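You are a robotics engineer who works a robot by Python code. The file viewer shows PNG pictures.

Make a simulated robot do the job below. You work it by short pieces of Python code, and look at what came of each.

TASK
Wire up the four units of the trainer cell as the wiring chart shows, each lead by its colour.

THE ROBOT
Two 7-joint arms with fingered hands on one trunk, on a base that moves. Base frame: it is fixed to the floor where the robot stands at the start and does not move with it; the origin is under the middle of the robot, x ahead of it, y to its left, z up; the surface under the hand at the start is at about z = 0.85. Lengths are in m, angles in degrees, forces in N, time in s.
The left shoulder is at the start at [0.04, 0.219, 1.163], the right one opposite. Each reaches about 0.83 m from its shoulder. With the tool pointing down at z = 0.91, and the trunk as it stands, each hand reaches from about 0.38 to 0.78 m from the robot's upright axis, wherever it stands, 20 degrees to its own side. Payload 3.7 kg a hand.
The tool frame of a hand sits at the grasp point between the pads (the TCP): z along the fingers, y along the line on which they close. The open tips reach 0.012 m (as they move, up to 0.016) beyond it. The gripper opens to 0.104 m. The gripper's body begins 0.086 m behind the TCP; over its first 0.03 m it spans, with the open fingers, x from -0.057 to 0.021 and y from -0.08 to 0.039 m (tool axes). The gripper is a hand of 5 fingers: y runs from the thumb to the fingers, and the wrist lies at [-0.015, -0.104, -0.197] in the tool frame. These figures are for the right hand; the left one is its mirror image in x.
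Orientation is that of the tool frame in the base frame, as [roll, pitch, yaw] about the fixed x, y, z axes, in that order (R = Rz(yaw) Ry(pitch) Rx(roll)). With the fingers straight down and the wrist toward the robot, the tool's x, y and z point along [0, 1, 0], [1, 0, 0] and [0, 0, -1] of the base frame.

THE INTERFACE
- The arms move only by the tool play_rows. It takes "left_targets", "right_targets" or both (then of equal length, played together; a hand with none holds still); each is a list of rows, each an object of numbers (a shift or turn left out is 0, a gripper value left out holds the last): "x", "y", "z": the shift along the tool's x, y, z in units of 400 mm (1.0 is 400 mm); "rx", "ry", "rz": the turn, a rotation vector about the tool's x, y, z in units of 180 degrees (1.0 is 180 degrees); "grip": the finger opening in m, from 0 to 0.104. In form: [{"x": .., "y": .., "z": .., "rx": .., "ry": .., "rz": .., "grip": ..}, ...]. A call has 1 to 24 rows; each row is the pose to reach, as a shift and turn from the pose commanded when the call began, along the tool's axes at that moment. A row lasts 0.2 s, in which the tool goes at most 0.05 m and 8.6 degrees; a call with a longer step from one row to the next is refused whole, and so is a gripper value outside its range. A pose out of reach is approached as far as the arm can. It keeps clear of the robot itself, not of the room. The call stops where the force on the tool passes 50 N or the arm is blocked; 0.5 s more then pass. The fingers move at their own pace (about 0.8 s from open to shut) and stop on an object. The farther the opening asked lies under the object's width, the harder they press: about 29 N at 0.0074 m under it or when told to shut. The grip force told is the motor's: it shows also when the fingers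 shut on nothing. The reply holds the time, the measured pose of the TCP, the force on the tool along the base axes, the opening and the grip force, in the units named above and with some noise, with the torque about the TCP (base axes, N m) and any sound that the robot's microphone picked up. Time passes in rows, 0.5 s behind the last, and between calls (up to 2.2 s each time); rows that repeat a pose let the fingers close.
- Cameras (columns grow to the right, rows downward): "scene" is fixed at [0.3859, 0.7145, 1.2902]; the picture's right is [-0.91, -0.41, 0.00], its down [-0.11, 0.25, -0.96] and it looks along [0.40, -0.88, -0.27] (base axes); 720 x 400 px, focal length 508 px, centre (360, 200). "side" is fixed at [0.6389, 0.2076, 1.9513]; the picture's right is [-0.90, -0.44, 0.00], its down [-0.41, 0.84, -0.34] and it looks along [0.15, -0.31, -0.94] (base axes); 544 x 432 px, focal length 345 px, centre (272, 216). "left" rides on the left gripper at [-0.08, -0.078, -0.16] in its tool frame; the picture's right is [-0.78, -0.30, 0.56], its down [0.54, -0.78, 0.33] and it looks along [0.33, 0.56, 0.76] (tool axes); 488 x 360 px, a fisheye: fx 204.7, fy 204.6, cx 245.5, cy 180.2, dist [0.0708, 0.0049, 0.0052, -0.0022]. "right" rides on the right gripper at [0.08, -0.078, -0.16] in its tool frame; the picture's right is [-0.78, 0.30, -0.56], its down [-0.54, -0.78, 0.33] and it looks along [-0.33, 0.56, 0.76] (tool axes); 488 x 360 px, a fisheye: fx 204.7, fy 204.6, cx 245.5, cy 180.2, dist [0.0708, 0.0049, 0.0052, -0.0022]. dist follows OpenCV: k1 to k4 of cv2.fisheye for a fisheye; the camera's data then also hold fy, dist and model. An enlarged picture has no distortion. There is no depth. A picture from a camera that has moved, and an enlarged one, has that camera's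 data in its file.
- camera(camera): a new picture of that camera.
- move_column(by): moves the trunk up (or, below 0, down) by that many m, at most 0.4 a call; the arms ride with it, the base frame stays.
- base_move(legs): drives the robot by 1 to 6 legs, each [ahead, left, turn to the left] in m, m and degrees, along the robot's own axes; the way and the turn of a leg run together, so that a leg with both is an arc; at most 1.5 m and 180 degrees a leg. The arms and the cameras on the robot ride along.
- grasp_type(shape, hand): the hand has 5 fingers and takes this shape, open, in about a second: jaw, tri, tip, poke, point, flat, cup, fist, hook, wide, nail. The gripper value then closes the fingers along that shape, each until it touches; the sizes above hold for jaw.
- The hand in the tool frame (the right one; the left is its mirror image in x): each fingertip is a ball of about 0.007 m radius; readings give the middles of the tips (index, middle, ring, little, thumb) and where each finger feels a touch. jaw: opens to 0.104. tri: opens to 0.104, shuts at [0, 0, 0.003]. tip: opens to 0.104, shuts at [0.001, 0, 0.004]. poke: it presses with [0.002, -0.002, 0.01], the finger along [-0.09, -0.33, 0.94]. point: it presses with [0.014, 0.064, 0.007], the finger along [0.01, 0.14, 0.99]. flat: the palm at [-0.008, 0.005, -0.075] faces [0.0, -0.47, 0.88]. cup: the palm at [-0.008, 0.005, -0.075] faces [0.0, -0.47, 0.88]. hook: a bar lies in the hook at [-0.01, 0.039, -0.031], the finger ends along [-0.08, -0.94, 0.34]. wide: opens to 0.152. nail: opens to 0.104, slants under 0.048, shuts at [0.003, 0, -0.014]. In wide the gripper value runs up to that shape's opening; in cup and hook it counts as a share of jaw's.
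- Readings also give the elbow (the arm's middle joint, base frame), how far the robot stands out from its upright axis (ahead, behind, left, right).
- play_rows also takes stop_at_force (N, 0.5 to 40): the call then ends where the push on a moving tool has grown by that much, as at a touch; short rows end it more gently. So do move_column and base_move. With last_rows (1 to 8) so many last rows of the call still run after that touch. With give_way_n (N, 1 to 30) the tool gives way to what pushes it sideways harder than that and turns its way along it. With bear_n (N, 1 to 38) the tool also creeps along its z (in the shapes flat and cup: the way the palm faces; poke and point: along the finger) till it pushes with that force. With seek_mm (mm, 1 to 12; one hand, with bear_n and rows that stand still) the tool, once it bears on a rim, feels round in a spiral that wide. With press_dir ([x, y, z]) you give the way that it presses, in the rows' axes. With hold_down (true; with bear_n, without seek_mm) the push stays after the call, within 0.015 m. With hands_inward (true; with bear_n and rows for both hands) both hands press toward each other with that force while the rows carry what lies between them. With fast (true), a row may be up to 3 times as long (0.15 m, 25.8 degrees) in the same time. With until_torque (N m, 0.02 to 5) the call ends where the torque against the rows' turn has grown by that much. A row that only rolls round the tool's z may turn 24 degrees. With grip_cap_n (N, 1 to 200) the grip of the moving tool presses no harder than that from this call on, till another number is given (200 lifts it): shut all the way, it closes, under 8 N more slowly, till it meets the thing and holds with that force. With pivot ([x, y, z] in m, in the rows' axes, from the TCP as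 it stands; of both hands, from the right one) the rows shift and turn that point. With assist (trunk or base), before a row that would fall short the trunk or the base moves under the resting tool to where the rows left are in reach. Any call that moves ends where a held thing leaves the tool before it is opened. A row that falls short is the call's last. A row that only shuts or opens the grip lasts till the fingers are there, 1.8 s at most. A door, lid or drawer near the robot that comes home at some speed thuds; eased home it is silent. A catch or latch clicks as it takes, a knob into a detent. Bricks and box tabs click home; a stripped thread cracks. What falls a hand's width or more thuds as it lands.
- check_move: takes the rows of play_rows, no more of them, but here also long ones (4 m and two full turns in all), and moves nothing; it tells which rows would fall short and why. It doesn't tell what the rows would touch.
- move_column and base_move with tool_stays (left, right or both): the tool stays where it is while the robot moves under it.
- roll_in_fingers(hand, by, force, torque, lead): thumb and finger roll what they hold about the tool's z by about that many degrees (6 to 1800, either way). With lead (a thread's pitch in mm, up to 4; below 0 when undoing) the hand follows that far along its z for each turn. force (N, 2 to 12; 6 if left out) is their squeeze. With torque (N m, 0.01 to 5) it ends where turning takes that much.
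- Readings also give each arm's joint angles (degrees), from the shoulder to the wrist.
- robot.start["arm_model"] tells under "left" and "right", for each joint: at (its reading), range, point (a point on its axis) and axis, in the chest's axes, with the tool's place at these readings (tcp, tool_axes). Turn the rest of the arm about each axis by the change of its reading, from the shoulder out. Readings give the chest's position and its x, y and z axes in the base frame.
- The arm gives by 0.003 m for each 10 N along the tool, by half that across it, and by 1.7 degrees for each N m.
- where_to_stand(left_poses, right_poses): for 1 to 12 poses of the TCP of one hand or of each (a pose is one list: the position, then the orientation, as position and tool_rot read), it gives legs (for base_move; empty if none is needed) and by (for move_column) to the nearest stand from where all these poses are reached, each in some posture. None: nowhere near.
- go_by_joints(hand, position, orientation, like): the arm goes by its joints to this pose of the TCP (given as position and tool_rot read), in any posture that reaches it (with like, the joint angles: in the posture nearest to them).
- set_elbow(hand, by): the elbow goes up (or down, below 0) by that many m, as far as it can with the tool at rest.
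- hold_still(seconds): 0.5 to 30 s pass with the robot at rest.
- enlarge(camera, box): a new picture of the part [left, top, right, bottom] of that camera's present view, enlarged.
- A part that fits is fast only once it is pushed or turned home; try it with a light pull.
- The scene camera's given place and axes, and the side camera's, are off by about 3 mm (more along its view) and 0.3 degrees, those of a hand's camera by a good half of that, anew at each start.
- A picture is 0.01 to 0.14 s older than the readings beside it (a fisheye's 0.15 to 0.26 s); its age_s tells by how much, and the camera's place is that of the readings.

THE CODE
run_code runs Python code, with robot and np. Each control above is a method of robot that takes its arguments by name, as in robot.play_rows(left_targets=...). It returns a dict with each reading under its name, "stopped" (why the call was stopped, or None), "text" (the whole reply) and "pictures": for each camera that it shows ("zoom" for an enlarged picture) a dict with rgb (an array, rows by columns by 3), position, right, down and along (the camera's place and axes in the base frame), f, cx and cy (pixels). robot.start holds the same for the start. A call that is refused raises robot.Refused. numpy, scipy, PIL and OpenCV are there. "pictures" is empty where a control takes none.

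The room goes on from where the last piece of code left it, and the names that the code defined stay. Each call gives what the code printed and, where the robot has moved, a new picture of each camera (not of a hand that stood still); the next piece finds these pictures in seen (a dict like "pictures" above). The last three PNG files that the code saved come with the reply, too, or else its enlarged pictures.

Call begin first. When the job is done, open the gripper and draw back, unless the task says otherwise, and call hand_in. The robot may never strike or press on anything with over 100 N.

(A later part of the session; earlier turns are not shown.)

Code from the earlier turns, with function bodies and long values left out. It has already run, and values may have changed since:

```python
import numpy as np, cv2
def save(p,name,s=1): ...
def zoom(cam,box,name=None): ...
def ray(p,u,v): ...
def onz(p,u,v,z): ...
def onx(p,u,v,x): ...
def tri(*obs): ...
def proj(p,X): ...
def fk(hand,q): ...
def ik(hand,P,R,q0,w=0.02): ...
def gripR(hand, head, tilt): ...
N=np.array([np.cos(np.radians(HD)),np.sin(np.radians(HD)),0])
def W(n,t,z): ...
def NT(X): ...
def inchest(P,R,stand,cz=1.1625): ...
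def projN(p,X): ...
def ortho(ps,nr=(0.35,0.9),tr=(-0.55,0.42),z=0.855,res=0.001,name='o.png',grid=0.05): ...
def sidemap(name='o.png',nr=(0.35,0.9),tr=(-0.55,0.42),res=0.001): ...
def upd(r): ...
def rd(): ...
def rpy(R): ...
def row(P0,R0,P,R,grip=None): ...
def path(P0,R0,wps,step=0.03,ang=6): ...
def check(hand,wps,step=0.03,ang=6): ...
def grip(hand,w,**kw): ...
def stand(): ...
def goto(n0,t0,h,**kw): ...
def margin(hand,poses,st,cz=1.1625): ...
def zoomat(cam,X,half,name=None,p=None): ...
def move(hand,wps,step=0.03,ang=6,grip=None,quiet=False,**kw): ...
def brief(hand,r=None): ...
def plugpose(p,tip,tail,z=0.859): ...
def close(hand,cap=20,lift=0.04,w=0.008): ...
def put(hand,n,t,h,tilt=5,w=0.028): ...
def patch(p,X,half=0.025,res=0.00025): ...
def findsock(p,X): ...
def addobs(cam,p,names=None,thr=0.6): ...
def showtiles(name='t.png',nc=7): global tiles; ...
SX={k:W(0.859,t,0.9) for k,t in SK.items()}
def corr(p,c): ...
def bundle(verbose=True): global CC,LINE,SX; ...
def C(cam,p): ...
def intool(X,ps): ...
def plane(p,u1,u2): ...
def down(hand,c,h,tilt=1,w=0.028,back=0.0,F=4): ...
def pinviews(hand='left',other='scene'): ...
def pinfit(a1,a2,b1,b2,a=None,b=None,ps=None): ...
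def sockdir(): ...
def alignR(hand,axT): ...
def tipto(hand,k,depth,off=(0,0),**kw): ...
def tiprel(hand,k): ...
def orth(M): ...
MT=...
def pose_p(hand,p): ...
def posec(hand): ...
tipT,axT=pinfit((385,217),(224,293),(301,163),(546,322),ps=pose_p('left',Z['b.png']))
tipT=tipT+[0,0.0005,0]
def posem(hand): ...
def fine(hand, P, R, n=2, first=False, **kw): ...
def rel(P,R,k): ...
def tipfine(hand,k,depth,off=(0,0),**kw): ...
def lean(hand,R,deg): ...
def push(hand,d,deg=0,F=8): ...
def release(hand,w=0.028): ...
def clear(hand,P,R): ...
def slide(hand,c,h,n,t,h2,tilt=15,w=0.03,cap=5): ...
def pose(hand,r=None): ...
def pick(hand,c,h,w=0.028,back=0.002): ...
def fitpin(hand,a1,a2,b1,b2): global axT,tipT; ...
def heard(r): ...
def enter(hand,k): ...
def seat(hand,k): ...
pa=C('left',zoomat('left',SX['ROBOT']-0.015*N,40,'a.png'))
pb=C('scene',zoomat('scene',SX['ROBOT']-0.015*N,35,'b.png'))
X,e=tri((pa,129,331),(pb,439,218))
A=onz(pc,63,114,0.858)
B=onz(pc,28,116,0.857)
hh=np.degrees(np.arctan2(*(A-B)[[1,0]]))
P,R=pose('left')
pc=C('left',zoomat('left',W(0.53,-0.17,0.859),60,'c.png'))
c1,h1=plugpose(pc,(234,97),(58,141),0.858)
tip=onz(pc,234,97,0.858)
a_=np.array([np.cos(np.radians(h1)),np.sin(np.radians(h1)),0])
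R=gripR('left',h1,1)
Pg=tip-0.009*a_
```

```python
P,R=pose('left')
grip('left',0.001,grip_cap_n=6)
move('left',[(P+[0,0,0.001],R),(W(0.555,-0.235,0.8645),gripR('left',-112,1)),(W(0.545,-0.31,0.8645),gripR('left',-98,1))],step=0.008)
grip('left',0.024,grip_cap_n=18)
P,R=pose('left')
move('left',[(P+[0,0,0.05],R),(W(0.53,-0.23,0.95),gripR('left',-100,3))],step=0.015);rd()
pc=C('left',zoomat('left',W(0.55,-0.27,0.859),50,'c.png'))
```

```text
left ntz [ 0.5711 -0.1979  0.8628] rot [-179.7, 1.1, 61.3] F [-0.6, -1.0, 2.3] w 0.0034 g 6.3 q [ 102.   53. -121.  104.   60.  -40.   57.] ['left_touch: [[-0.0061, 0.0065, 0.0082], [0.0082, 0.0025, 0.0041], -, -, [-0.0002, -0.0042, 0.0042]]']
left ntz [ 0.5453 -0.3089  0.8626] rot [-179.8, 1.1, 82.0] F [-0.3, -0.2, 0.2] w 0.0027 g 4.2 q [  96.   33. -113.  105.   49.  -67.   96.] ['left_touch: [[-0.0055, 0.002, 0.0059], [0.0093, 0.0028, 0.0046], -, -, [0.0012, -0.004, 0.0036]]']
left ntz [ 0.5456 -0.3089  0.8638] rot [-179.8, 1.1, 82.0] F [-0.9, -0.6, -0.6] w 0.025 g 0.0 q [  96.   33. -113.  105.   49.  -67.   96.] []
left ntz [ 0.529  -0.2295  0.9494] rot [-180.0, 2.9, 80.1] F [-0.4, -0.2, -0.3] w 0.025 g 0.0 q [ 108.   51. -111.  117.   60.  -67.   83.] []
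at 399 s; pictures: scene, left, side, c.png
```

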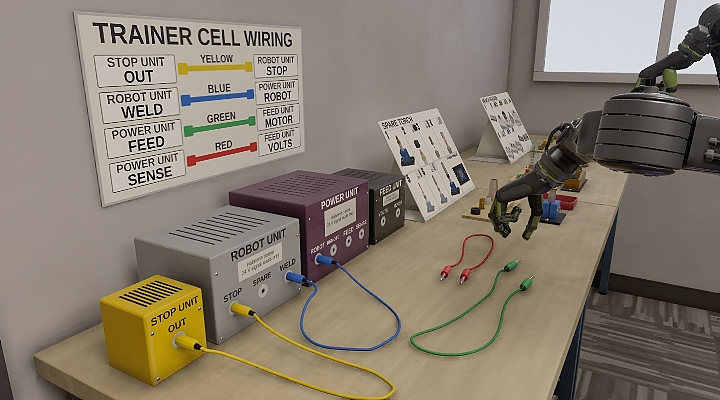

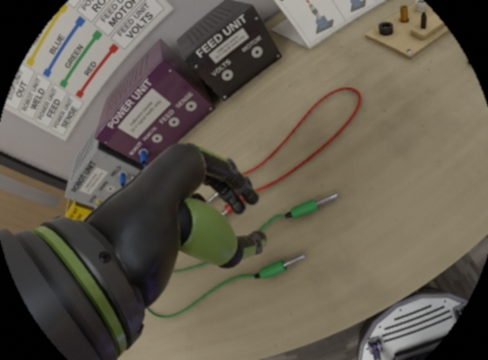

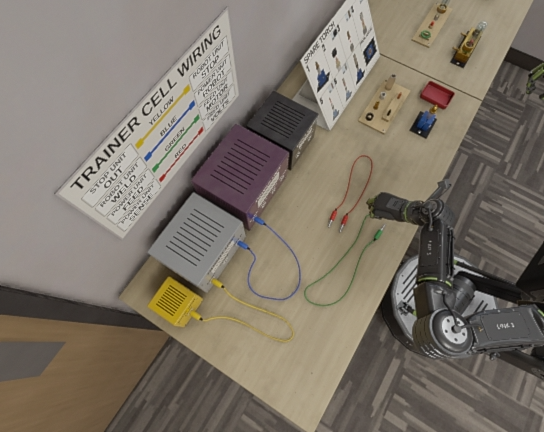

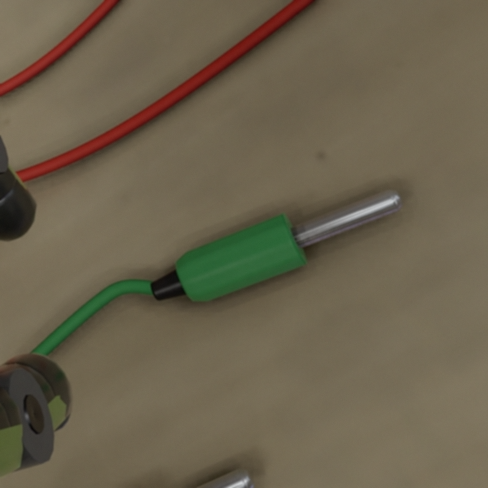

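```python
c1,h1=plugpose(pc,(399,200),(155,290),0.858)
if pick('left',c1,h1):
    wp=[(W(0.545,-0.25,0.92),gripR('left',-95,3)),(W(0.57,-0.15,0.96),gripR('left',-65,5)),(W(0.64,-0.09,0.96),gripR('left',-30,8))]
    check('left',wp)
    move('left',wp,step=0.015,ang=5)
    goto(0.135,-0.36,-20,tool_stays='left');brief('left')
    move('left',[(W(0.745,-0.125,0.90),gripR('left',5,20))],step=0.015);rd();pinviews()
```

```text
len 0.0727 centre ntz [ 0.5434 -0.2694  0.858 ] head -107.9
!! err 0.0049 stopped in row 11 (left hand): the force on the tool changed by as much as was asked; the commanded pose now lies on the row's line, as far along as t
left ntz [ 0.5449 -0.2673  0.8626] rot [-179.8, 0.7, 71.7] F [0.3, 0.5, 1.3] w 0.0282 g 0.0 q [  96.   43. -114.  109.   48.  -58.   82.] ['left_touch: [-, -, -, -, [-0.0027, -0.0256, 0.0118]]']
left ntz [ 0.5439 -0.2672  0.861 ] rot [-180.0, 0.8, 71.8] F [1.3, -0.4, 1.4] w 0.0172 g 16.2 q [  95.   43. -114.  109.   48.  -58.   82.] ['left_touch: [[-0.0075, 0.0092, 0.0052], [0.0093, 0.0091, 0.0022], -, -, [0.0, -0.0054, 0.0024]]']
left ntz [ 0.5439 -0.2678  0.8725] rot [-179.9, 0.9, 71.9] F [0.1, 0.0, -0.1] w 0.0167 g 16.5 q [  97.   44. -113.  110.   50.  -59.   81.] ['left_touch: [[-0.009, 0.0087, 0.0035], [0.0087, 0.009, 0.0022], -, -, [0.0005, -0.0061, 0.0021]]']
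[[-7.8, 13.8, 3.5], [8.9, 13.2, 2.7], [-0.3, -11.1, 1.8]]
every row is in reach
left fingertips at the last pose, as now bent (base frame): [[0.64, -0.151, 0.958], [0.625, -0.143, 0.955], [0.594, -0.145, 1.021], [0.582, -0.141, 1.024], [0.62, -0.169, 0.958]]
left ntz [ 0.6398 -0.09    0.9591] rot [-179.6, 7.9, 150.3] F [0.8, -0.9, 0.2] w 0.0148 g 17.3 q [ 102.   44. -108.   85.   64.  -93.  120.] ['left_touch: [[-0.0091, 0.0086, 0.0026], [0.0092, 0.0085, 0.0033], -, -, [-0.0007, -0.0067, 0.0026]]']
stand [  0.1295  -0.3553 -19.55  ] None
left ntz [ 0.6399 -0.0901  0.959 ] rot [-179.5, 8.0, 150.1] F [-0.5, -0.1, -0.9] w 0.0151 g 17.6 q [ 108.   78. -108.  126.   60. -106.  132.] ['left_touch: [[-0.009, 0.0089, 0.004], [0.0092, 0.0087, 0.0037], -, -, [-0.0004, -0.0066, 0.0014]]']
left ntz [ 0.7456 -0.1262  0.9009] rot [179.9, 20.2, -175.3] F [-0.3, 0.2, 0.2] w 0.0153 g 16.8 q [  93.   52. -107.   93.   62. -106.  167.] ['left_touch: [[-0.0089, 0.009, 0.0034], [0.0084, 0.0094, 0.0022], -, -, [-0.0013, -0.0065, 0.002]]']
at 420 s; pictures: scene, right, left, side, b.png, c.png
```

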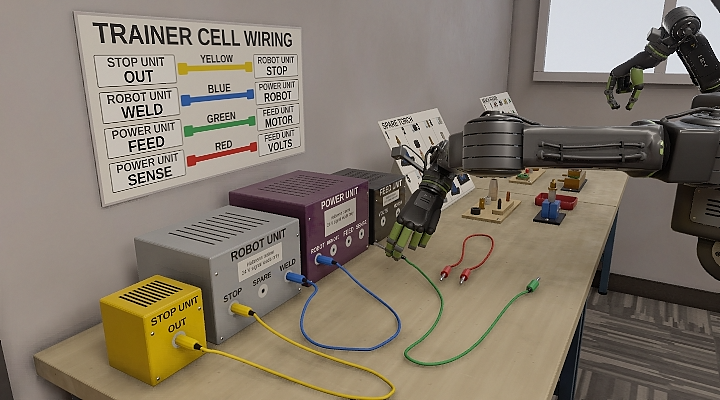

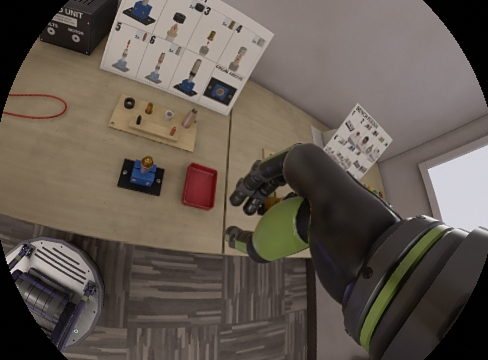

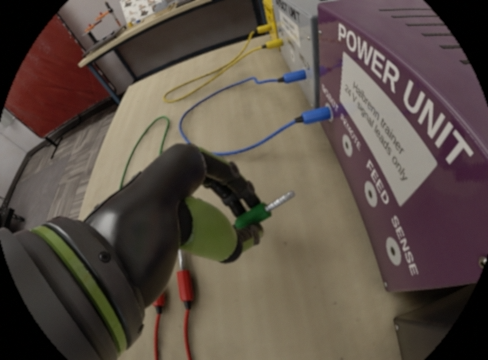

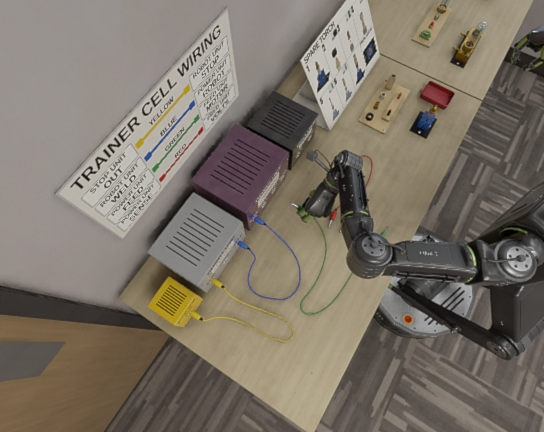

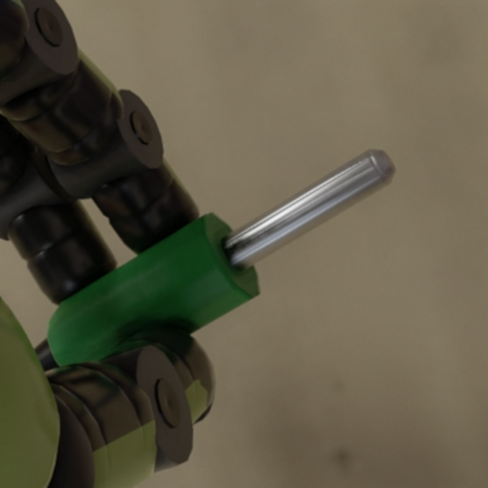

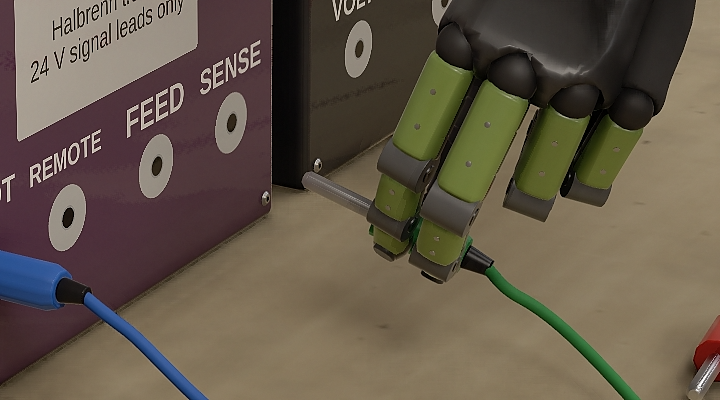

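```python
addobs('left',zoomat('left',SX['FEED'],40),['FEED']);addobs('left',zoomat('left',SX['SENSE'],40),['SENSE'])
fitpin('left',(387,165),(232,252),(306,179),(489,267))
if abs(tipT[2]-axT[2]*tipT[0]/axT[0]-0.003)<0.0025 and enter('left','FEED'):
    ok=seat('left','FEED');print(ok)
zoomat('scene',SX['FEED']+[0,0,0.02],40,'b.png');zoomat('side',SX['FEED'],36,'c.png')
```

```text
left FEED [ 0.8601 -0.1303  0.9003] 0.9
left SENSE [ 0.8603 -0.1851  0.9004] 0.9
tip [-0.0476 -0.0002  0.0031] [0.0004, 0.0004] axis [-0.9996 -0.0231  0.0158] pitch 0.9 yaw -1.3 at x=0 [0.     0.0009 0.0023]
left ntz [ 0.7767 -0.1309  0.9021] rot [-179.8, 0.8, 175.3] F [-0.3, 0.3, 0.0] w 0.0153 g 16.8 q [  93.   45. -105.   70.   70. -104.  136.] ['left_touch: [[-0.0095, 0.0093, 0.0027], [0.0093, 0.0085, 0.0029], -, -, [-0.0012, -0.0075, 0.0028]]']
depth cmd -22.0 meas [-21.   -0.9  -0.8] est [-21.5  -0.4  -0.4] F [ 1.  -0.3 -0.1] g 16.8  []
depth cmd -17.0 meas [-16.8   0.1  -0.7] est [-16.9   0.   -0.2] F [-0.4  1.  -0.7] g 17.2  []
depth cmd -13.0 meas [-13.2   0.   -0.2] est [-13.    0.   -0.1] F [0.1 1.2 0. ] g 17.4  []
depth cmd -10.0 meas [-9.9 -0.3  0.4] est [-10.   -0.1   0.1] F [-0.1 -0.8 -0.5] g 17.1  []
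depth cmd -7.0 meas [-7.  -0.4  0.5] est [-7.  -0.1  0.1] F [ 0.  -0.1  0.1] g 16.9  []
depth cmd -4.0 meas [-4.   0.1  0.4] est [-4.   0.   0.1] F [-0.5  0.2 -1.4] g 16.7  []
depth cmd 8.0 meas [ 7.7  0.1 -0.1] est [ 7.9  0.  -0. ] F [-0.9  0.5 -0.4] g 16.6  []
depth cmd 13.0 meas [11.8  0.6  0. ] est [12.8  0.1  0. ] F [-5.5  0.7 -0.8] g 17.8  []
depth cmd 17.0 meas [17.   0.8  1.4] est [17.   0.2  0.3] F [-3.5 -0.2 -0.1] g 17.1  []
depth cmd 20.0 meas [18.2  0.6 -0.5] est [19.6  0.1 -0.1] F [-6.2  0.7  2.1] g 17.3  []
TCP to panel 28.7 F [-8.8  2.5  0.8] M [0.02 0.06 0.01] g 16.9 [[-7.8, 11.9, 3.1], [8.4, 12.8, 2.9], [0.9, -11.7, 1.8]]  []
TCP to panel 27.8 F [-12.2   0.8   0.4] M [ 0.    0.08 -0.01] g 16.9 [[-7.8, 11.9, 3.1], [8.4, 12.8, 2.9], [0.9, -12.3, 1.5]]  []
TCP to panel 25.4 F [-12.8   1.9   2.1] M [-0.02  0.07 -0.03] g 17.3 [[-6.7, 13.1, 3.4], [8.4, 12.8, 2.9], [0.9, -12.3, 1.5]]  []
TCP to panel 22.7 F [-11.4   0.9   2.7] M [0.07 0.05 0.01] g 16.8 [[-6.7, 13.1, 3.4], [8.4, 12.8, 2.9], [0.9, -12.3, 1.5]]  []
TCP to panel 20.3 F [-11.9   1.3   0.7] M [0.   0.06 0.01] g 17.0 [[-6.7, 13.1, 3.4], [8.7, 13.9, 3.1], [0.9, -12.3, 1.5]]  []
TCP to panel 18.3 F [-10.7   1.1   1.7] M [-0.04  0.02 -0.01] g 16.7 [[-6.7, 13.1, 3.4], [9.3, 13.9, 2.5], [1.2, -12.2, 0.5]]  []
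TCP to panel 16.7 F [-10.    1.2   0.9] M [0.   0.05 0.01] g 17.0 [[-6.7, 13.1, 3.4], [9.3, 13.9, 2.5], [1.2, -12.2, 0.5]]  ['heard: snap']
TCP to panel 15.4 F [-10.4  -0.5   0.1] M [-0.02  0.06 -0.02] g 16.7 [[-6.7, 13.1, 3.4], [9.3, 13.9, 2.5], [1.2, -12.2, 0.5]]  []
TCP to panel 15.8 F [-13.9   1.4   0.4] M [-0.01  0.06  0.02] g 16.9 [[-6.7, 13.1, 3.4], [9.3, 13.9, 2.5], [1.2, -12.3, 1.4]]  []
left ntz [ 0.8439 -0.1305  0.9028] rot [179.8, 6.1, 175.5] F [-13.7, 2.9, 0.4] w 0.0164 g 16.9 q [  90.   34. -106.   47.   67.  -95.  127.] ['left_touch: [[-0.0073, 0.0092, 0.0035], [0.0096, 0.0086, 0.0018], -, -, [0.0018, -0.0074, 0.0022]]']
True
at 441 s; pictures: scene, left, side, b.png, c.png
```

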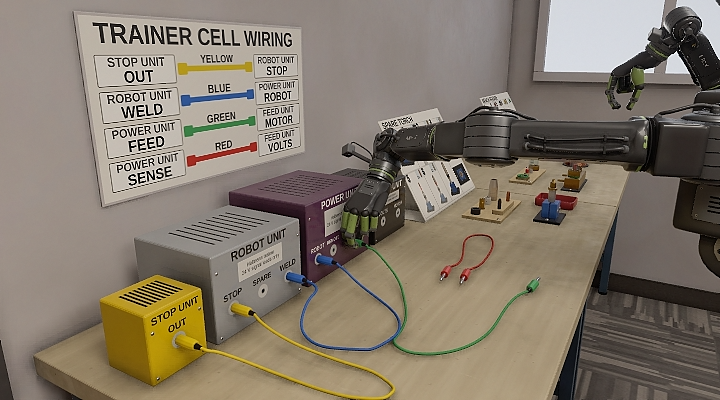

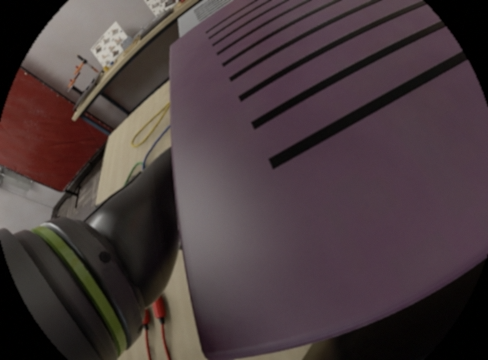

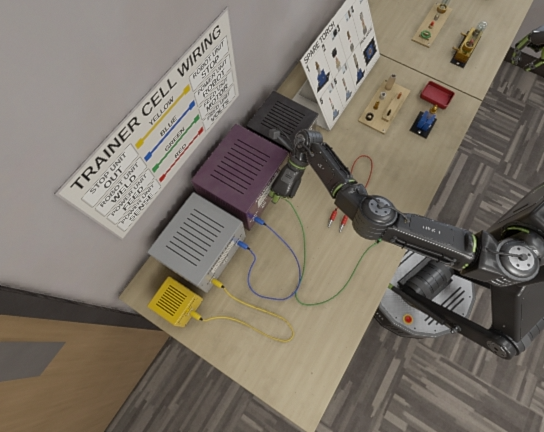

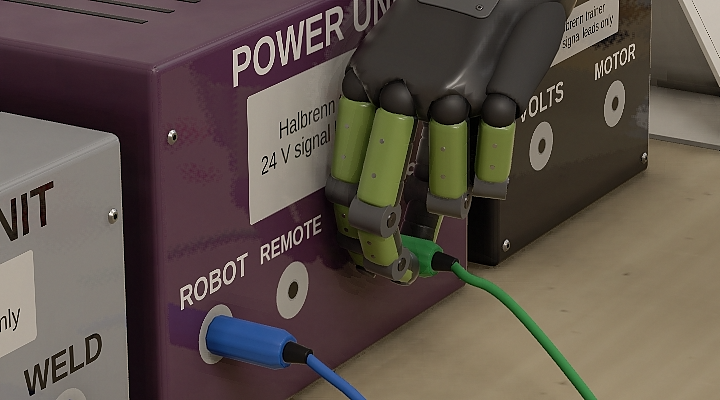

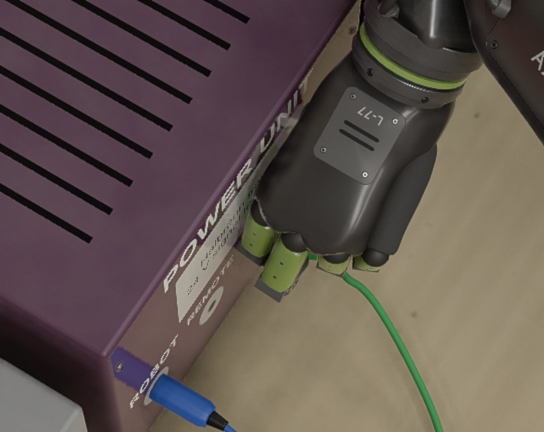

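```python
release('left')
move('left',[(W(0.72,-0.18,0.97),gripR('left',-12,8))],step=0.02);rd()
pa=C('left',zoomat('left',SX['FEED']-0.015*N,40,'a.png'));pb=C('scene',zoomat('scene',SX['FEED']-0.015*N,35,'b.png'))
for k in ('SENSE','VOLTS','MOTOR'): addobs('left',zoomat('left',SX[k],40),[k])
s0=C('scene',robot.start['pictures']['scene']);d0=C('side',robot.start['pictures']['side'])
for n_,a_,b_ in [('sign top L',(379,122),(301,62)),('sign bottom L',(425,221),(330,128)),('sign bottom R',(475,187),(380,57)),('blue torch',(548,218),(424,123))]:
    X,e=tri((s0,*a_),(d0,*b_));print(n_,NT(X),e)
goto(0.0,-0.36,-10)
wp=[(W(0.46,-0.16,0.95),gripR('left',-100,3))]
check('left',wp)
move('left',wp,step=0.02);rd()
pc=C('left',zoomat('left',W(0.47,-0.19,0.858),50,'c.png'))
```

```text
TCP to panel 15.7 F [-9.3  0.3  2.2] M [ 0.01  0.   -0.08] g 16.8 [[-6.7, 13.1, 3.4], [9.3, 13.9, 2.5], [0.6, -12.4, 2.3]]  []
left ntz [ 0.844  -0.1309  0.9018] rot [179.8, 6.5, 175.3] F [-0.2, -0.6, 0.6] w 0.0284 g 0.1 q [  90.   35. -106.   49.   67.  -96.  128.] []
left ntz [ 0.7202 -0.1795  0.9697] rot [179.7, 8.2, 167.8] F [0.1, 0.0, 0.4] w 0.0284 g 0.0 q [ 106.   48. -111.   96.   74. -108.  150.] []
left SENSE [ 0.8603 -0.186   0.8972] 0.89
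left VOLTS [ 0.8607 -0.2925  0.8975] 0.85
left MOTOR [ 0.8611 -0.3736  0.8978] 0.8
sign top L [ 0.9689 -0.4591  1.1151] [0.0012, 0.0012]
sign bottom L [ 0.8314 -0.4783  0.8512] [0.0003, 0.0003]
sign bottom R [ 0.8233 -0.8762  0.8599] [0.0006, 0.0006]
blue torch [ 0.546  -0.6884  0.8485] [0.003, 0.003]
stand [  0.0033  -0.3655 -10.45  ] None
every row is in reach
left fingertips at the last pose, as now bent (base frame): [[0.459, -0.221, 0.947], [0.463, -0.205, 0.947], [0.438, -0.181, 1.004], [0.439, -0.17, 1.01], [0.419, -0.206, 0.947]]
left ntz [ 0.4607 -0.1612  0.9505] rot [179.8, 3.0, 79.8] F [0.5, -0.4, -0.5] w 0.0284 g 0.1 q [ 112.   76. -115.  134.   56.  -66.   73.] []
at 455 s; pictures: scene, right, left, side, a.png, b.png, c.png
```

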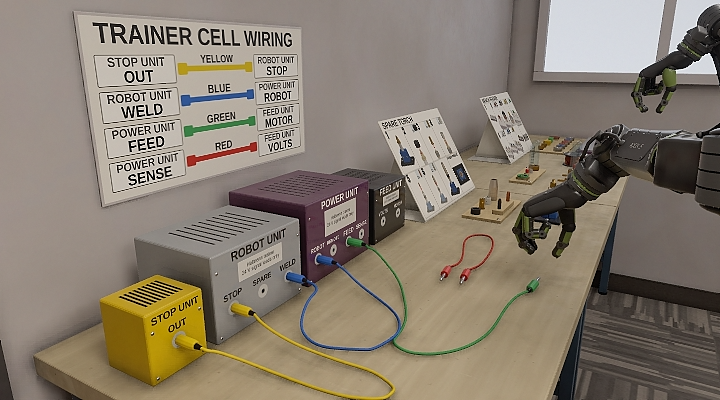

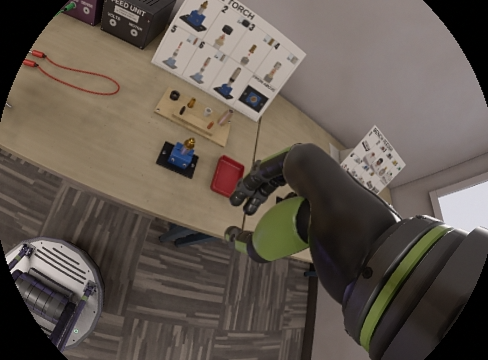

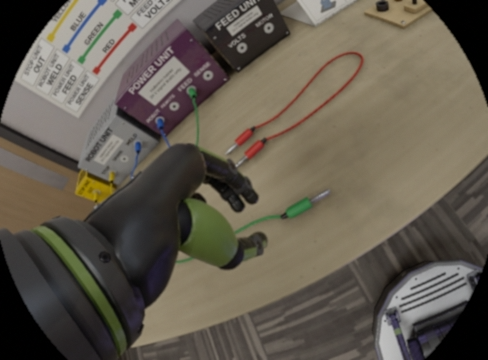

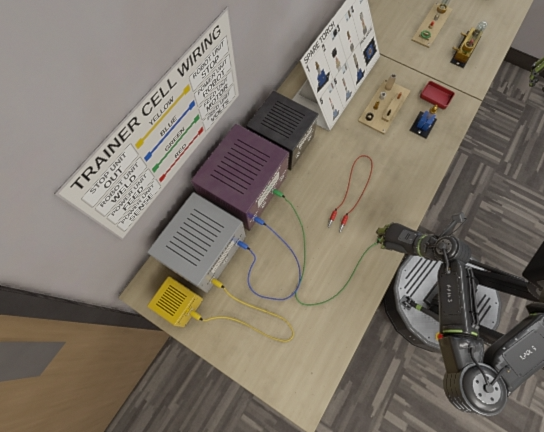

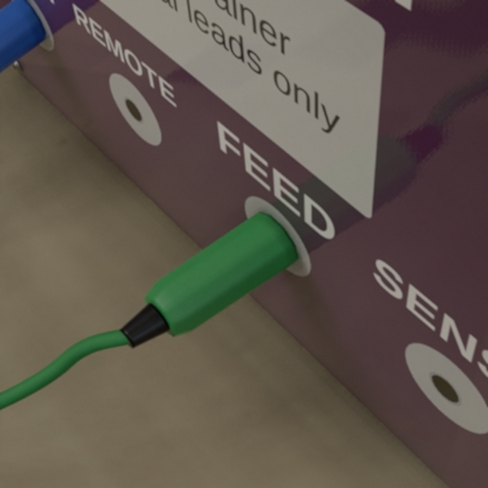

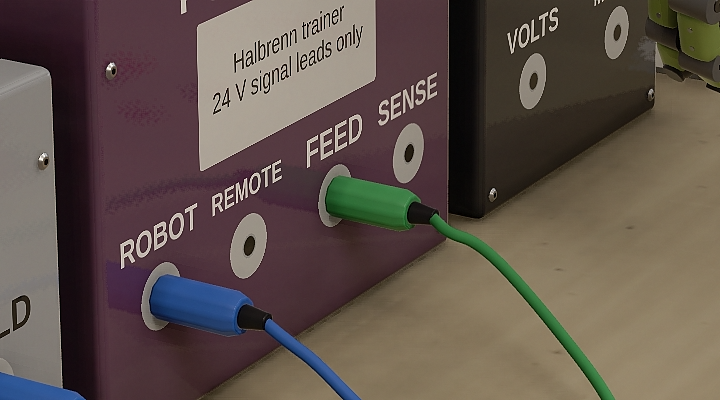

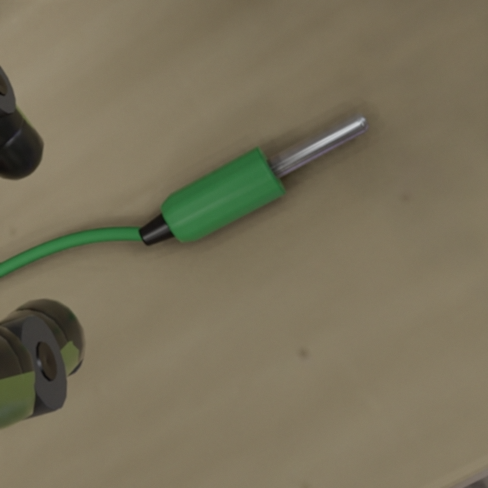

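```python
X,e=tri((pa,127,338),(pb,434,219));print('tail',(X-SX['FEED'])@sockdir(),NT(X),e)
bundle(False);print(LINE,NT(SX['MOTOR']))
c1,h1=plugpose(pc,(364,122),(143,236),0.858)
if pick('left',c1,h1):
    move('left',[(W(0.465,-0.25,0.92),gripR('left',-95,3)),(W(0.46,-0.36,0.95),gripR('left',-90,5))],step=0.015,ang=5)
    goto(0.0,-0.54,-10.45);brief('left')
sidemap('o.png',tr=(-0.75,0.22))
```

```text
tail -0.04345587795440924 [ 0.8167 -0.1301  0.8982] [0.0005, 0.0005]
[ 0.0004  0.0002  0.0036 -0.0003] [ 0.8607 -0.3698  0.8997]
len 0.0727 centre ntz [ 0.4803 -0.1933  0.858 ] head -101.0
!! err 0.0047 stopped in row 10 (left hand): the force on the tool changed by as much as was asked; the commanded pose now lies on the row's line, as far along as t
left ntz [ 0.4803 -0.1905  0.8614] rot [-179.8, 1.0, 79.0] F [-0.8, -0.6, 0.6] w 0.0286 g 0.1 q [  97.   64. -120.  126.   38.  -60.   87.] ['left_touch: [[-0.005, 0.0232, 0.0122], -, -, -, -]']
left ntz [ 0.4809 -0.1911  0.8609] rot [-179.9, 1.0, 78.9] F [-0.4, -0.2, 2.0] w 0.0181 g 15.8 q [  97.   64. -120.  126.   38.  -60.   87.] ['left_touch: [[-0.008, 0.0096, 0.003], [0.0097, 0.0091, 0.0021], -, -, [-0.0006, -0.007, 0.0019]]']
left ntz [ 0.4805 -0.1925  0.8722] rot [-179.9, 1.0, 79.0] F [0.0, 0.0, -0.5] w 0.0139 g 16.8 q [  99.   65. -119.  127.   41.  -61.   86.] ['left_touch: [[-0.0093, 0.0075, 0.0031], [0.0083, 0.0089, 0.0028], -, -, [-0.0015, -0.007, 0.0022]]']
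[[-9.1, 13.4, 3.8], [8.7, 13.9, 2.7], [-1.0, -12.2, 1.8]]
left ntz [ 0.4595 -0.358   0.9513] rot [179.9, 5.1, 89.7] F [-0.9, 0.7, 0.1] w 0.0138 g 16.7 q [ 102.   33. -105.  124.   57.  -85.  113.] ['left_touch: [[-0.0082, 0.0089, 0.0044], [0.0089, 0.0082, 0.0026], -, -, [-0.0013, -0.007, 0.002]]']
stand [  0.0032  -0.5342 -10.15  ] None
left ntz [ 0.456  -0.5316  0.9497] rot [179.9, 4.9, 90.2] F [0.3, 0.3, -0.8] w 0.0138 g 17.3 q [ 102.   32. -105.  124.   57.  -86.  113.] ['left_touch: [[-0.0081, 0.0094, 0.0036], [0.0094, 0.0079, 0.0036], -, -, [-0.0005, -0.0074, 0.0016]]']
at 469 s; pictures: scene, right, left, side, o.png
```

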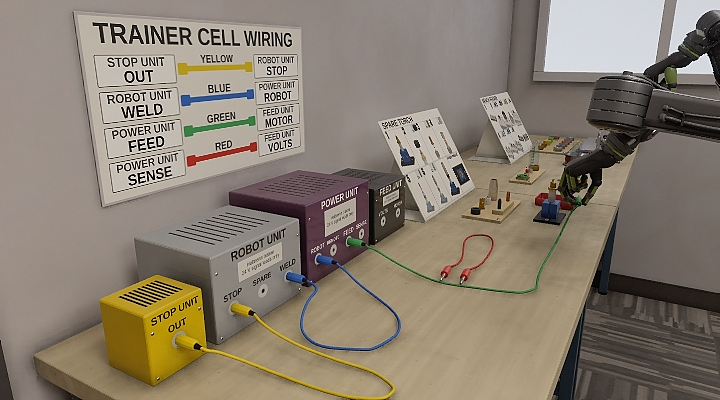

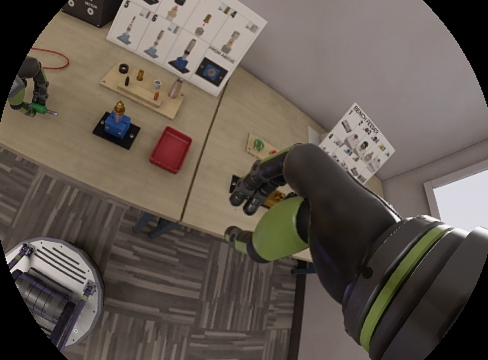

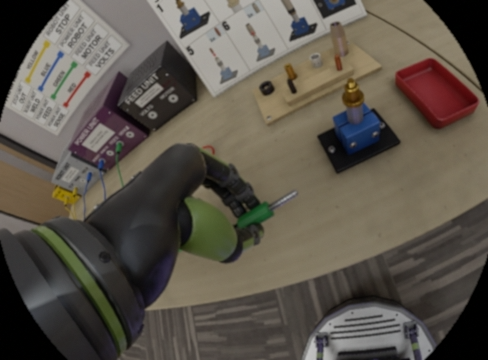

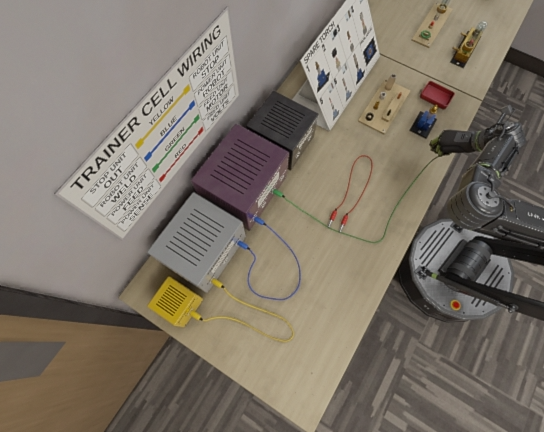

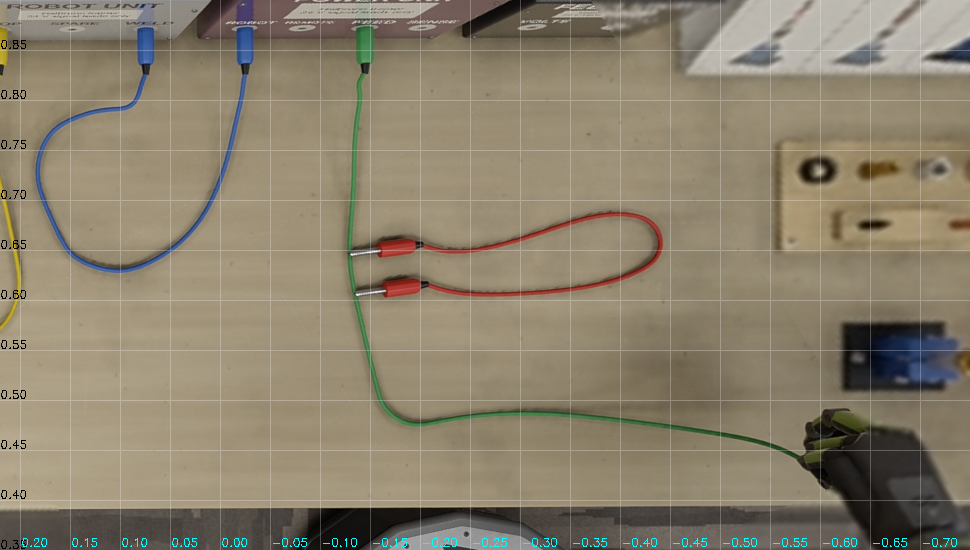

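```python
wp=[(W(0.55,-0.47,0.97),gripR('left',-55,5)),(W(0.64,-0.40,0.96),gripR('left',-30,8))]
check('left',wp)
move('left',wp,step=0.015,ang=5)
goto(0.135,-0.60,-20,tool_stays='left');brief('left')
rd();ps1=C('left',robot.camera(camera='left')['pictures']['left']);save(ps1,'a.png',2)
for k in ('VOLTS','MOTOR'): addobs('left',zoomat('left',SX[k],40),[k])
move('left',[(W(0.745,-0.36,0.90),gripR('left',5,20))],step=0.015);rd();pinviews()
for k in ('VOLTS','MOTOR'): addobs('left',zoomat('left',SX[k],40),[k])
```

```text
every row is in reach
left fingertips at the last pose, as now bent (base frame): [[0.606, -0.459, 0.957], [0.591, -0.45, 0.956], [0.561, -0.452, 1.022], [0.549, -0.448, 1.025], [0.587, -0.477, 0.958]]
left ntz [ 0.6393 -0.3988  0.9597] rot [-179.8, 8.0, 149.9] F [-0.6, -0.2, 0.0] w 0.0127 g 16.7 q [  98.   29. -104.   78.   65.  -97.  126.] ['left_touch: [[-0.0083, 0.008, 0.0036], [0.0093, 0.0079, 0.0035], -, -, [-0.001, -0.0064, 0.0027]]']
stand [  0.1352  -0.6011 -19.85  ] None
left ntz [ 0.6395 -0.3985  0.9601] rot [-179.8, 7.9, 149.9] F [0.5, -0.1, -0.7] w 0.0133 g 16.9 q [ 103.   66. -106.  124.   64. -109.  144.] ['left_touch: [[-0.0075, 0.0078, 0.0031], [0.0077, 0.0091, 0.0027], -, -, [-0.0014, -0.0076, 0.0021]]']
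left VOLTS [ 0.8604 -0.2906  0.8974] 0.86
left MOTOR [ 0.8607 -0.3709  0.8975] 0.87
left ntz [ 0.7451 -0.3608  0.901 ] rot [179.9, 19.9, -174.9] F [-0.3, -0.7, -0.3] w 0.0133 g 16.5 q [  93.   54. -108.   92.   62. -105.  166.] ['left_touch: [[-0.008, 0.0097, 0.003], [0.0083, 0.0083, 0.0033], -, -, [-0.0012, -0.007, 0.0021]]']
left VOLTS [ 0.8604 -0.2933  0.9028] 0.87
left MOTOR [ 0.8607 -0.372   0.9031] 0.87
at 481 s; pictures: scene, right, left, side, a.png, b.png, c.png
```

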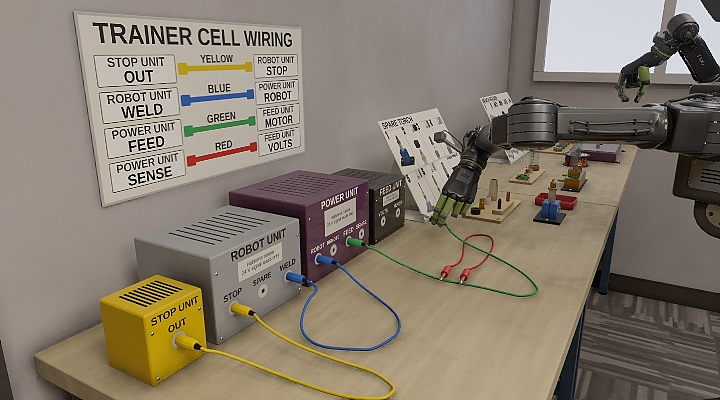

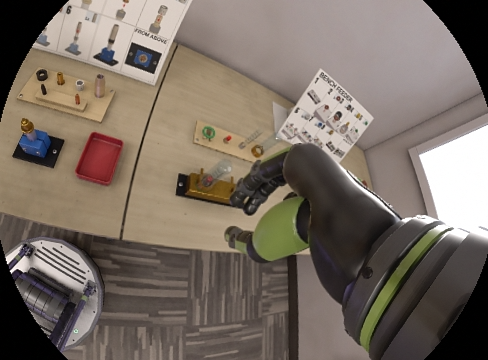

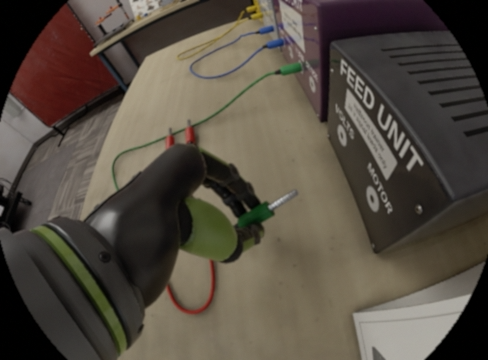

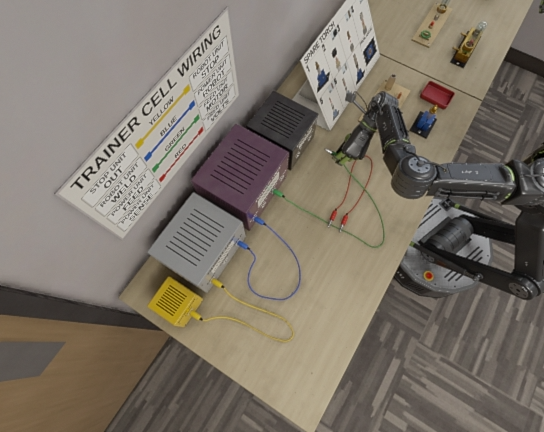

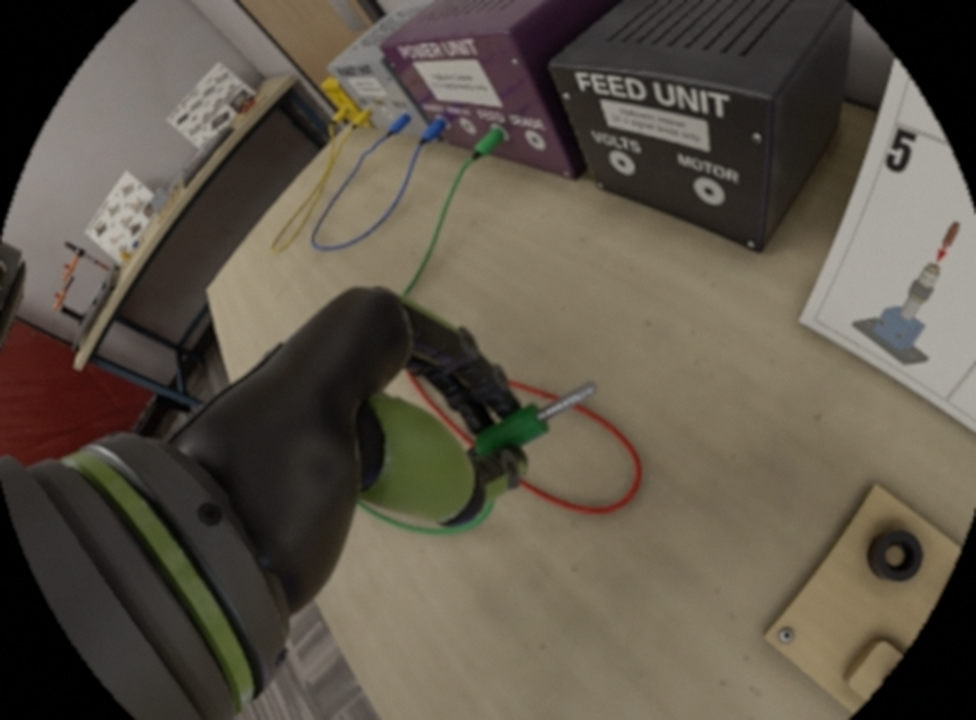

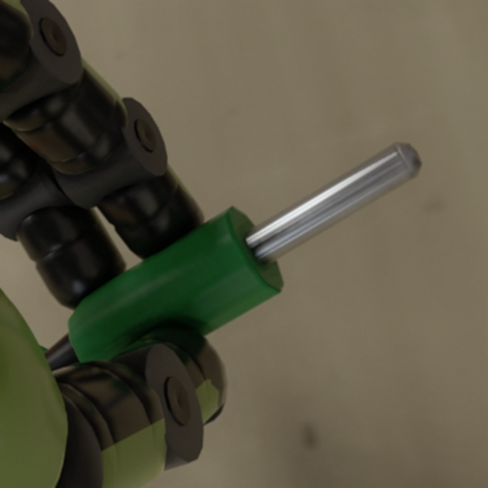

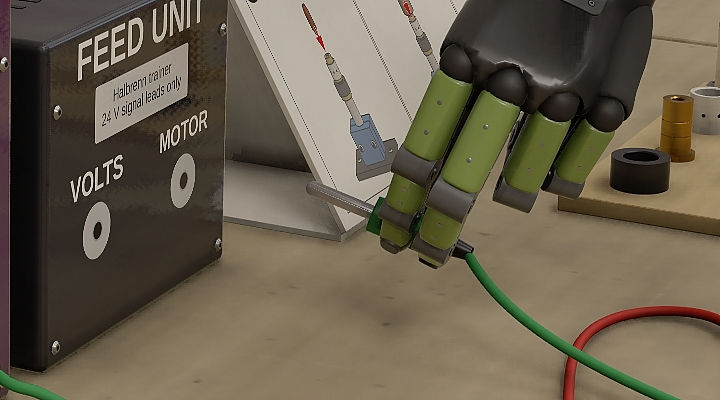

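```python
bundle(False);print(LINE,NT(SX['MOTOR']))
fitpin('left',(412,158),(256,244),(309,187),(468,254))
ok=abs(tipT[2]-axT[2]*tipT[0]/axT[0]-0.003)<0.0025 and enter('left','MOTOR')
print(ok);clear('left',*pose('left'))
cam=pose('left')[0]+pose('left')[1]@MT['left'][0]
zoomat('scene',cam,35,'b.png');zoomat('side',cam,36,'c.png')
```

```text
[ 0.0005  0.0004  0.004  -0.0002] [ 0.861  -0.3696  0.8998]
tip [-0.0499  0.0003  0.0055] [0.0007, 0.0007] axis [-0.9991 -0.0201  0.0383] pitch 2.2 yaw -1.2 at x=0 [0.     0.0013 0.0036]
left ntz [ 0.7745 -0.3724  0.9035] rot [-179.8, 2.3, 175.0] F [0.0, -0.1, 0.5] w 0.0133 g 17.1 q [  93.   46. -106.   73.   70. -103.  137.] ['left_touch: [[-0.0078, 0.0076, 0.0029], [0.0095, 0.0081, 0.0025], -, -, [-0.0006, -0.0069, 0.0016]]']
depth cmd -22.0 meas [-21.3   0.4   0.6] est [-21.7   0.2   0.3] F [-1.2 -1.3 -0.1] g 17.0  []
depth cmd -17.0 meas [-15.8   0.   -0.7] est [-16.6   0.   -0.2] F [ 0.1 -0.8  0. ] g 17.2  []
depth cmd -13.0 meas [-13.   -0.8   0.2] est [-13.   -0.2   0. ] F [-0.2 -0.8 -1. ] g 16.6  []
depth cmd -10.0 meas [-10.3   0.2  -0. ] est [-10.1   0.   -0. ] F [-0.1 -0.3  0.6] g 17.3  []
depth cmd -7.0 meas [-6.5  0.3  0.5] est [-6.9  0.1  0.1] F [-0.2  0.4 -0.1] g 17.0  []
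depth cmd -4.0 meas [-5.4  0.9 -0.7] est [-4.3  0.2 -0.1] F [-0.1  0.3  0.1] g 16.8  []
depth cmd 8.0 meas [ 8.2 -0.2  1.3] est [ 8.  -0.   0.3] F [1.1 0.4 0.3] g 17.0  []
True
cam [ 0.8947 -0.4476  1.0675] wrist [ 0.799  -0.4759  1.1009]
at 490 s; pictures: scene, left, side, b.png, c.png
```

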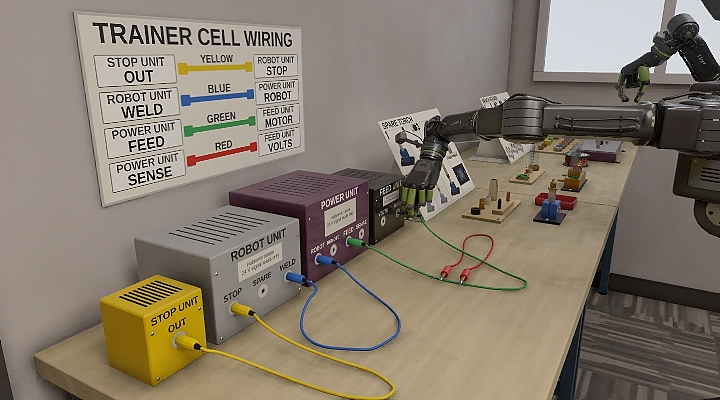

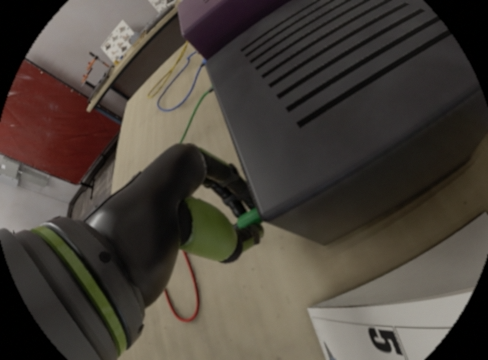

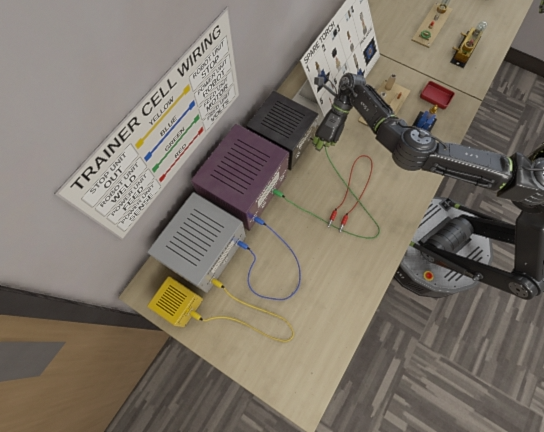

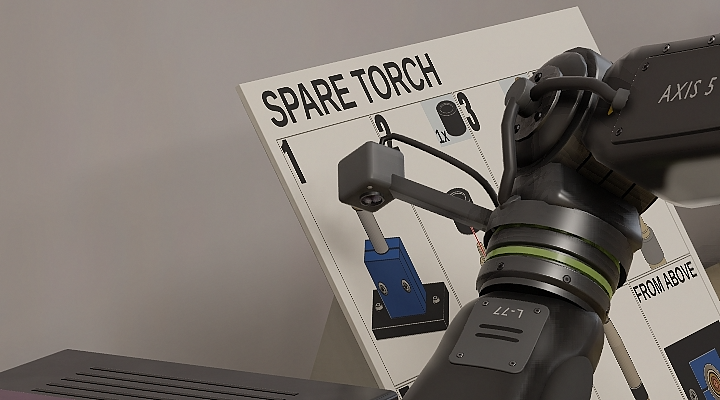

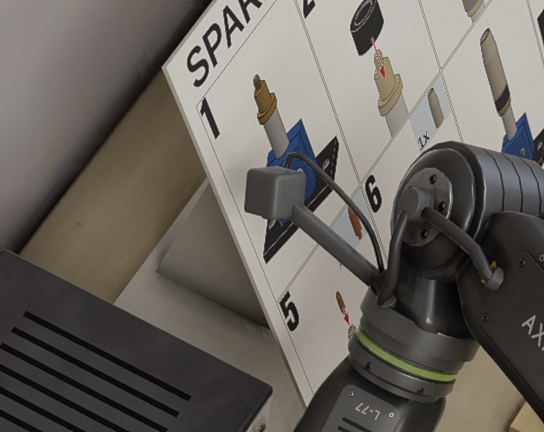

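```python
ok=seat('left','MOTOR');print(ok)
if ok:
    release('left')
    move('left',[(W(0.72,-0.40,0.97),gripR('left',-12,8))],step=0.02);rd()
    pa=C('left',zoomat('left',SX['MOTOR']-0.015*N,40,'a.png'));pb=C('scene',zoomat('scene',SX['MOTOR']-0.015*N,35,'b.png'))
    sidemap('o.png',tr=(-0.6,0.37))
```

```text
depth cmd 13.0 meas [11.4  0.4  0.2] est [12.7  0.1  0. ] F [-4.6 -0.   0.8] g 17.2  []
depth cmd 17.0 meas [16.5  0.  -0.5] est [16.9  0.  -0.1] F [-4.5  0.5 -0.1] g 16.8  []
depth cmd 20.0 meas [17.8  0.3 -0.2] est [19.6  0.1 -0. ] F [-7.7  0.5  0. ] g 16.8  []
TCP to panel 31.4 F [-7.7  1.1 -0.9] M [ 0.01  0.06 -0.01] g 16.9 [[-7.8, 13.1, 2.9], [9.1, 13.2, 2.7], [-0.2, -12.0, 1.9]]  []
TCP to panel 29.0 F [-10.9   1.3   0. ] M [0.   0.07 0.01] g 16.7 [[-7.8, 13.1, 2.9], [9.1, 13.2, 2.7], [-0.2, -12.0, 1.9]]  []
TCP to panel 26.0 F [-9.7  2.5  1.5] M [0.03 0.06 0.02] g 16.9 [[-7.8, 13.1, 2.9], [9.1, 13.2, 2.7], [-0.2, -12.0, 1.9]]  []
TCP to panel 24.9 F [-9.4  1.  -0.2] M [0.   0.05 0.01] g 17.4 [[-7.8, 13.1, 2.9], [9.1, 13.2, 2.7], [-0.2, -12.0, 1.9]]  []
TCP to panel 21.9 F [-9.6  0.6  0.6] M [-0.02  0.05  0.01] g 17.1 [[-7.8, 13.1, 2.9], [9.1, 13.2, 2.7], [-0.2, -12.0, 1.9]]  []
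TCP to panel 20.2 F [-9.6  1.4  1.1] M [-0.02  0.06 -0.04] g 17.0 [[-7.8, 13.1, 2.9], [9.1, 13.2, 2.7], [-0.2, -12.0, 1.9]]  ['heard: snap']
TCP to panel 19.6 F [-11.7   0.3   0.2] M [ 0.    0.05 -0.01] g 17.6 [[-7.8, 13.1, 2.9], [9.1, 13.2, 2.7], [-0.2, -12.0, 1.9]]  []
TCP to panel 19.2 F [-13.1   1.4   0.7] M [ 0.01  0.04 -0.01] g 16.7 [[-7.8, 13.1, 2.9], [10.0, 13.8, 3.6], [-0.2, -12.0, 1.9]]  []
left ntz [ 0.8409 -0.3703  0.9047] rot [179.5, 7.8, 175.1] F [-12.9, 2.8, 0.7] w 0.0141 g 16.7 q [  90.   37. -106.   52.   66.  -95.  130.] ['left_touch: [[-0.0083, 0.0082, 0.0037], [0.0101, 0.0087, 0.0028], -, -, [0.0002, -0.0064, 0.0028]]']
True
TCP to panel 19.3 F [-9.4 -0.6  0.6] M [ 0.03  0.05 -0.04] g 17.5 [[-7.8, 13.1, 2.9], [10.0, 13.8, 3.6], [-0.7, -12.4, 2.1]]  []
left ntz [ 0.8404 -0.3694  0.9034] rot [179.5, 7.8, 174.7] F [0.5, -0.1, -0.5] w 0.0304 g 0.1 q [  91.   38. -106.   54.   66.  -95.  130.] []
left ntz [ 0.7197 -0.3992  0.9694] rot [179.9, 8.2, 168.1] F [0.2, -0.2, -0.7] w 0.0305 g 0.1 q [ 102.   54. -106.   98.   69. -110.  147.] []
at 510 s; pictures: scene, left, side, a.png, b.png, o.png
```

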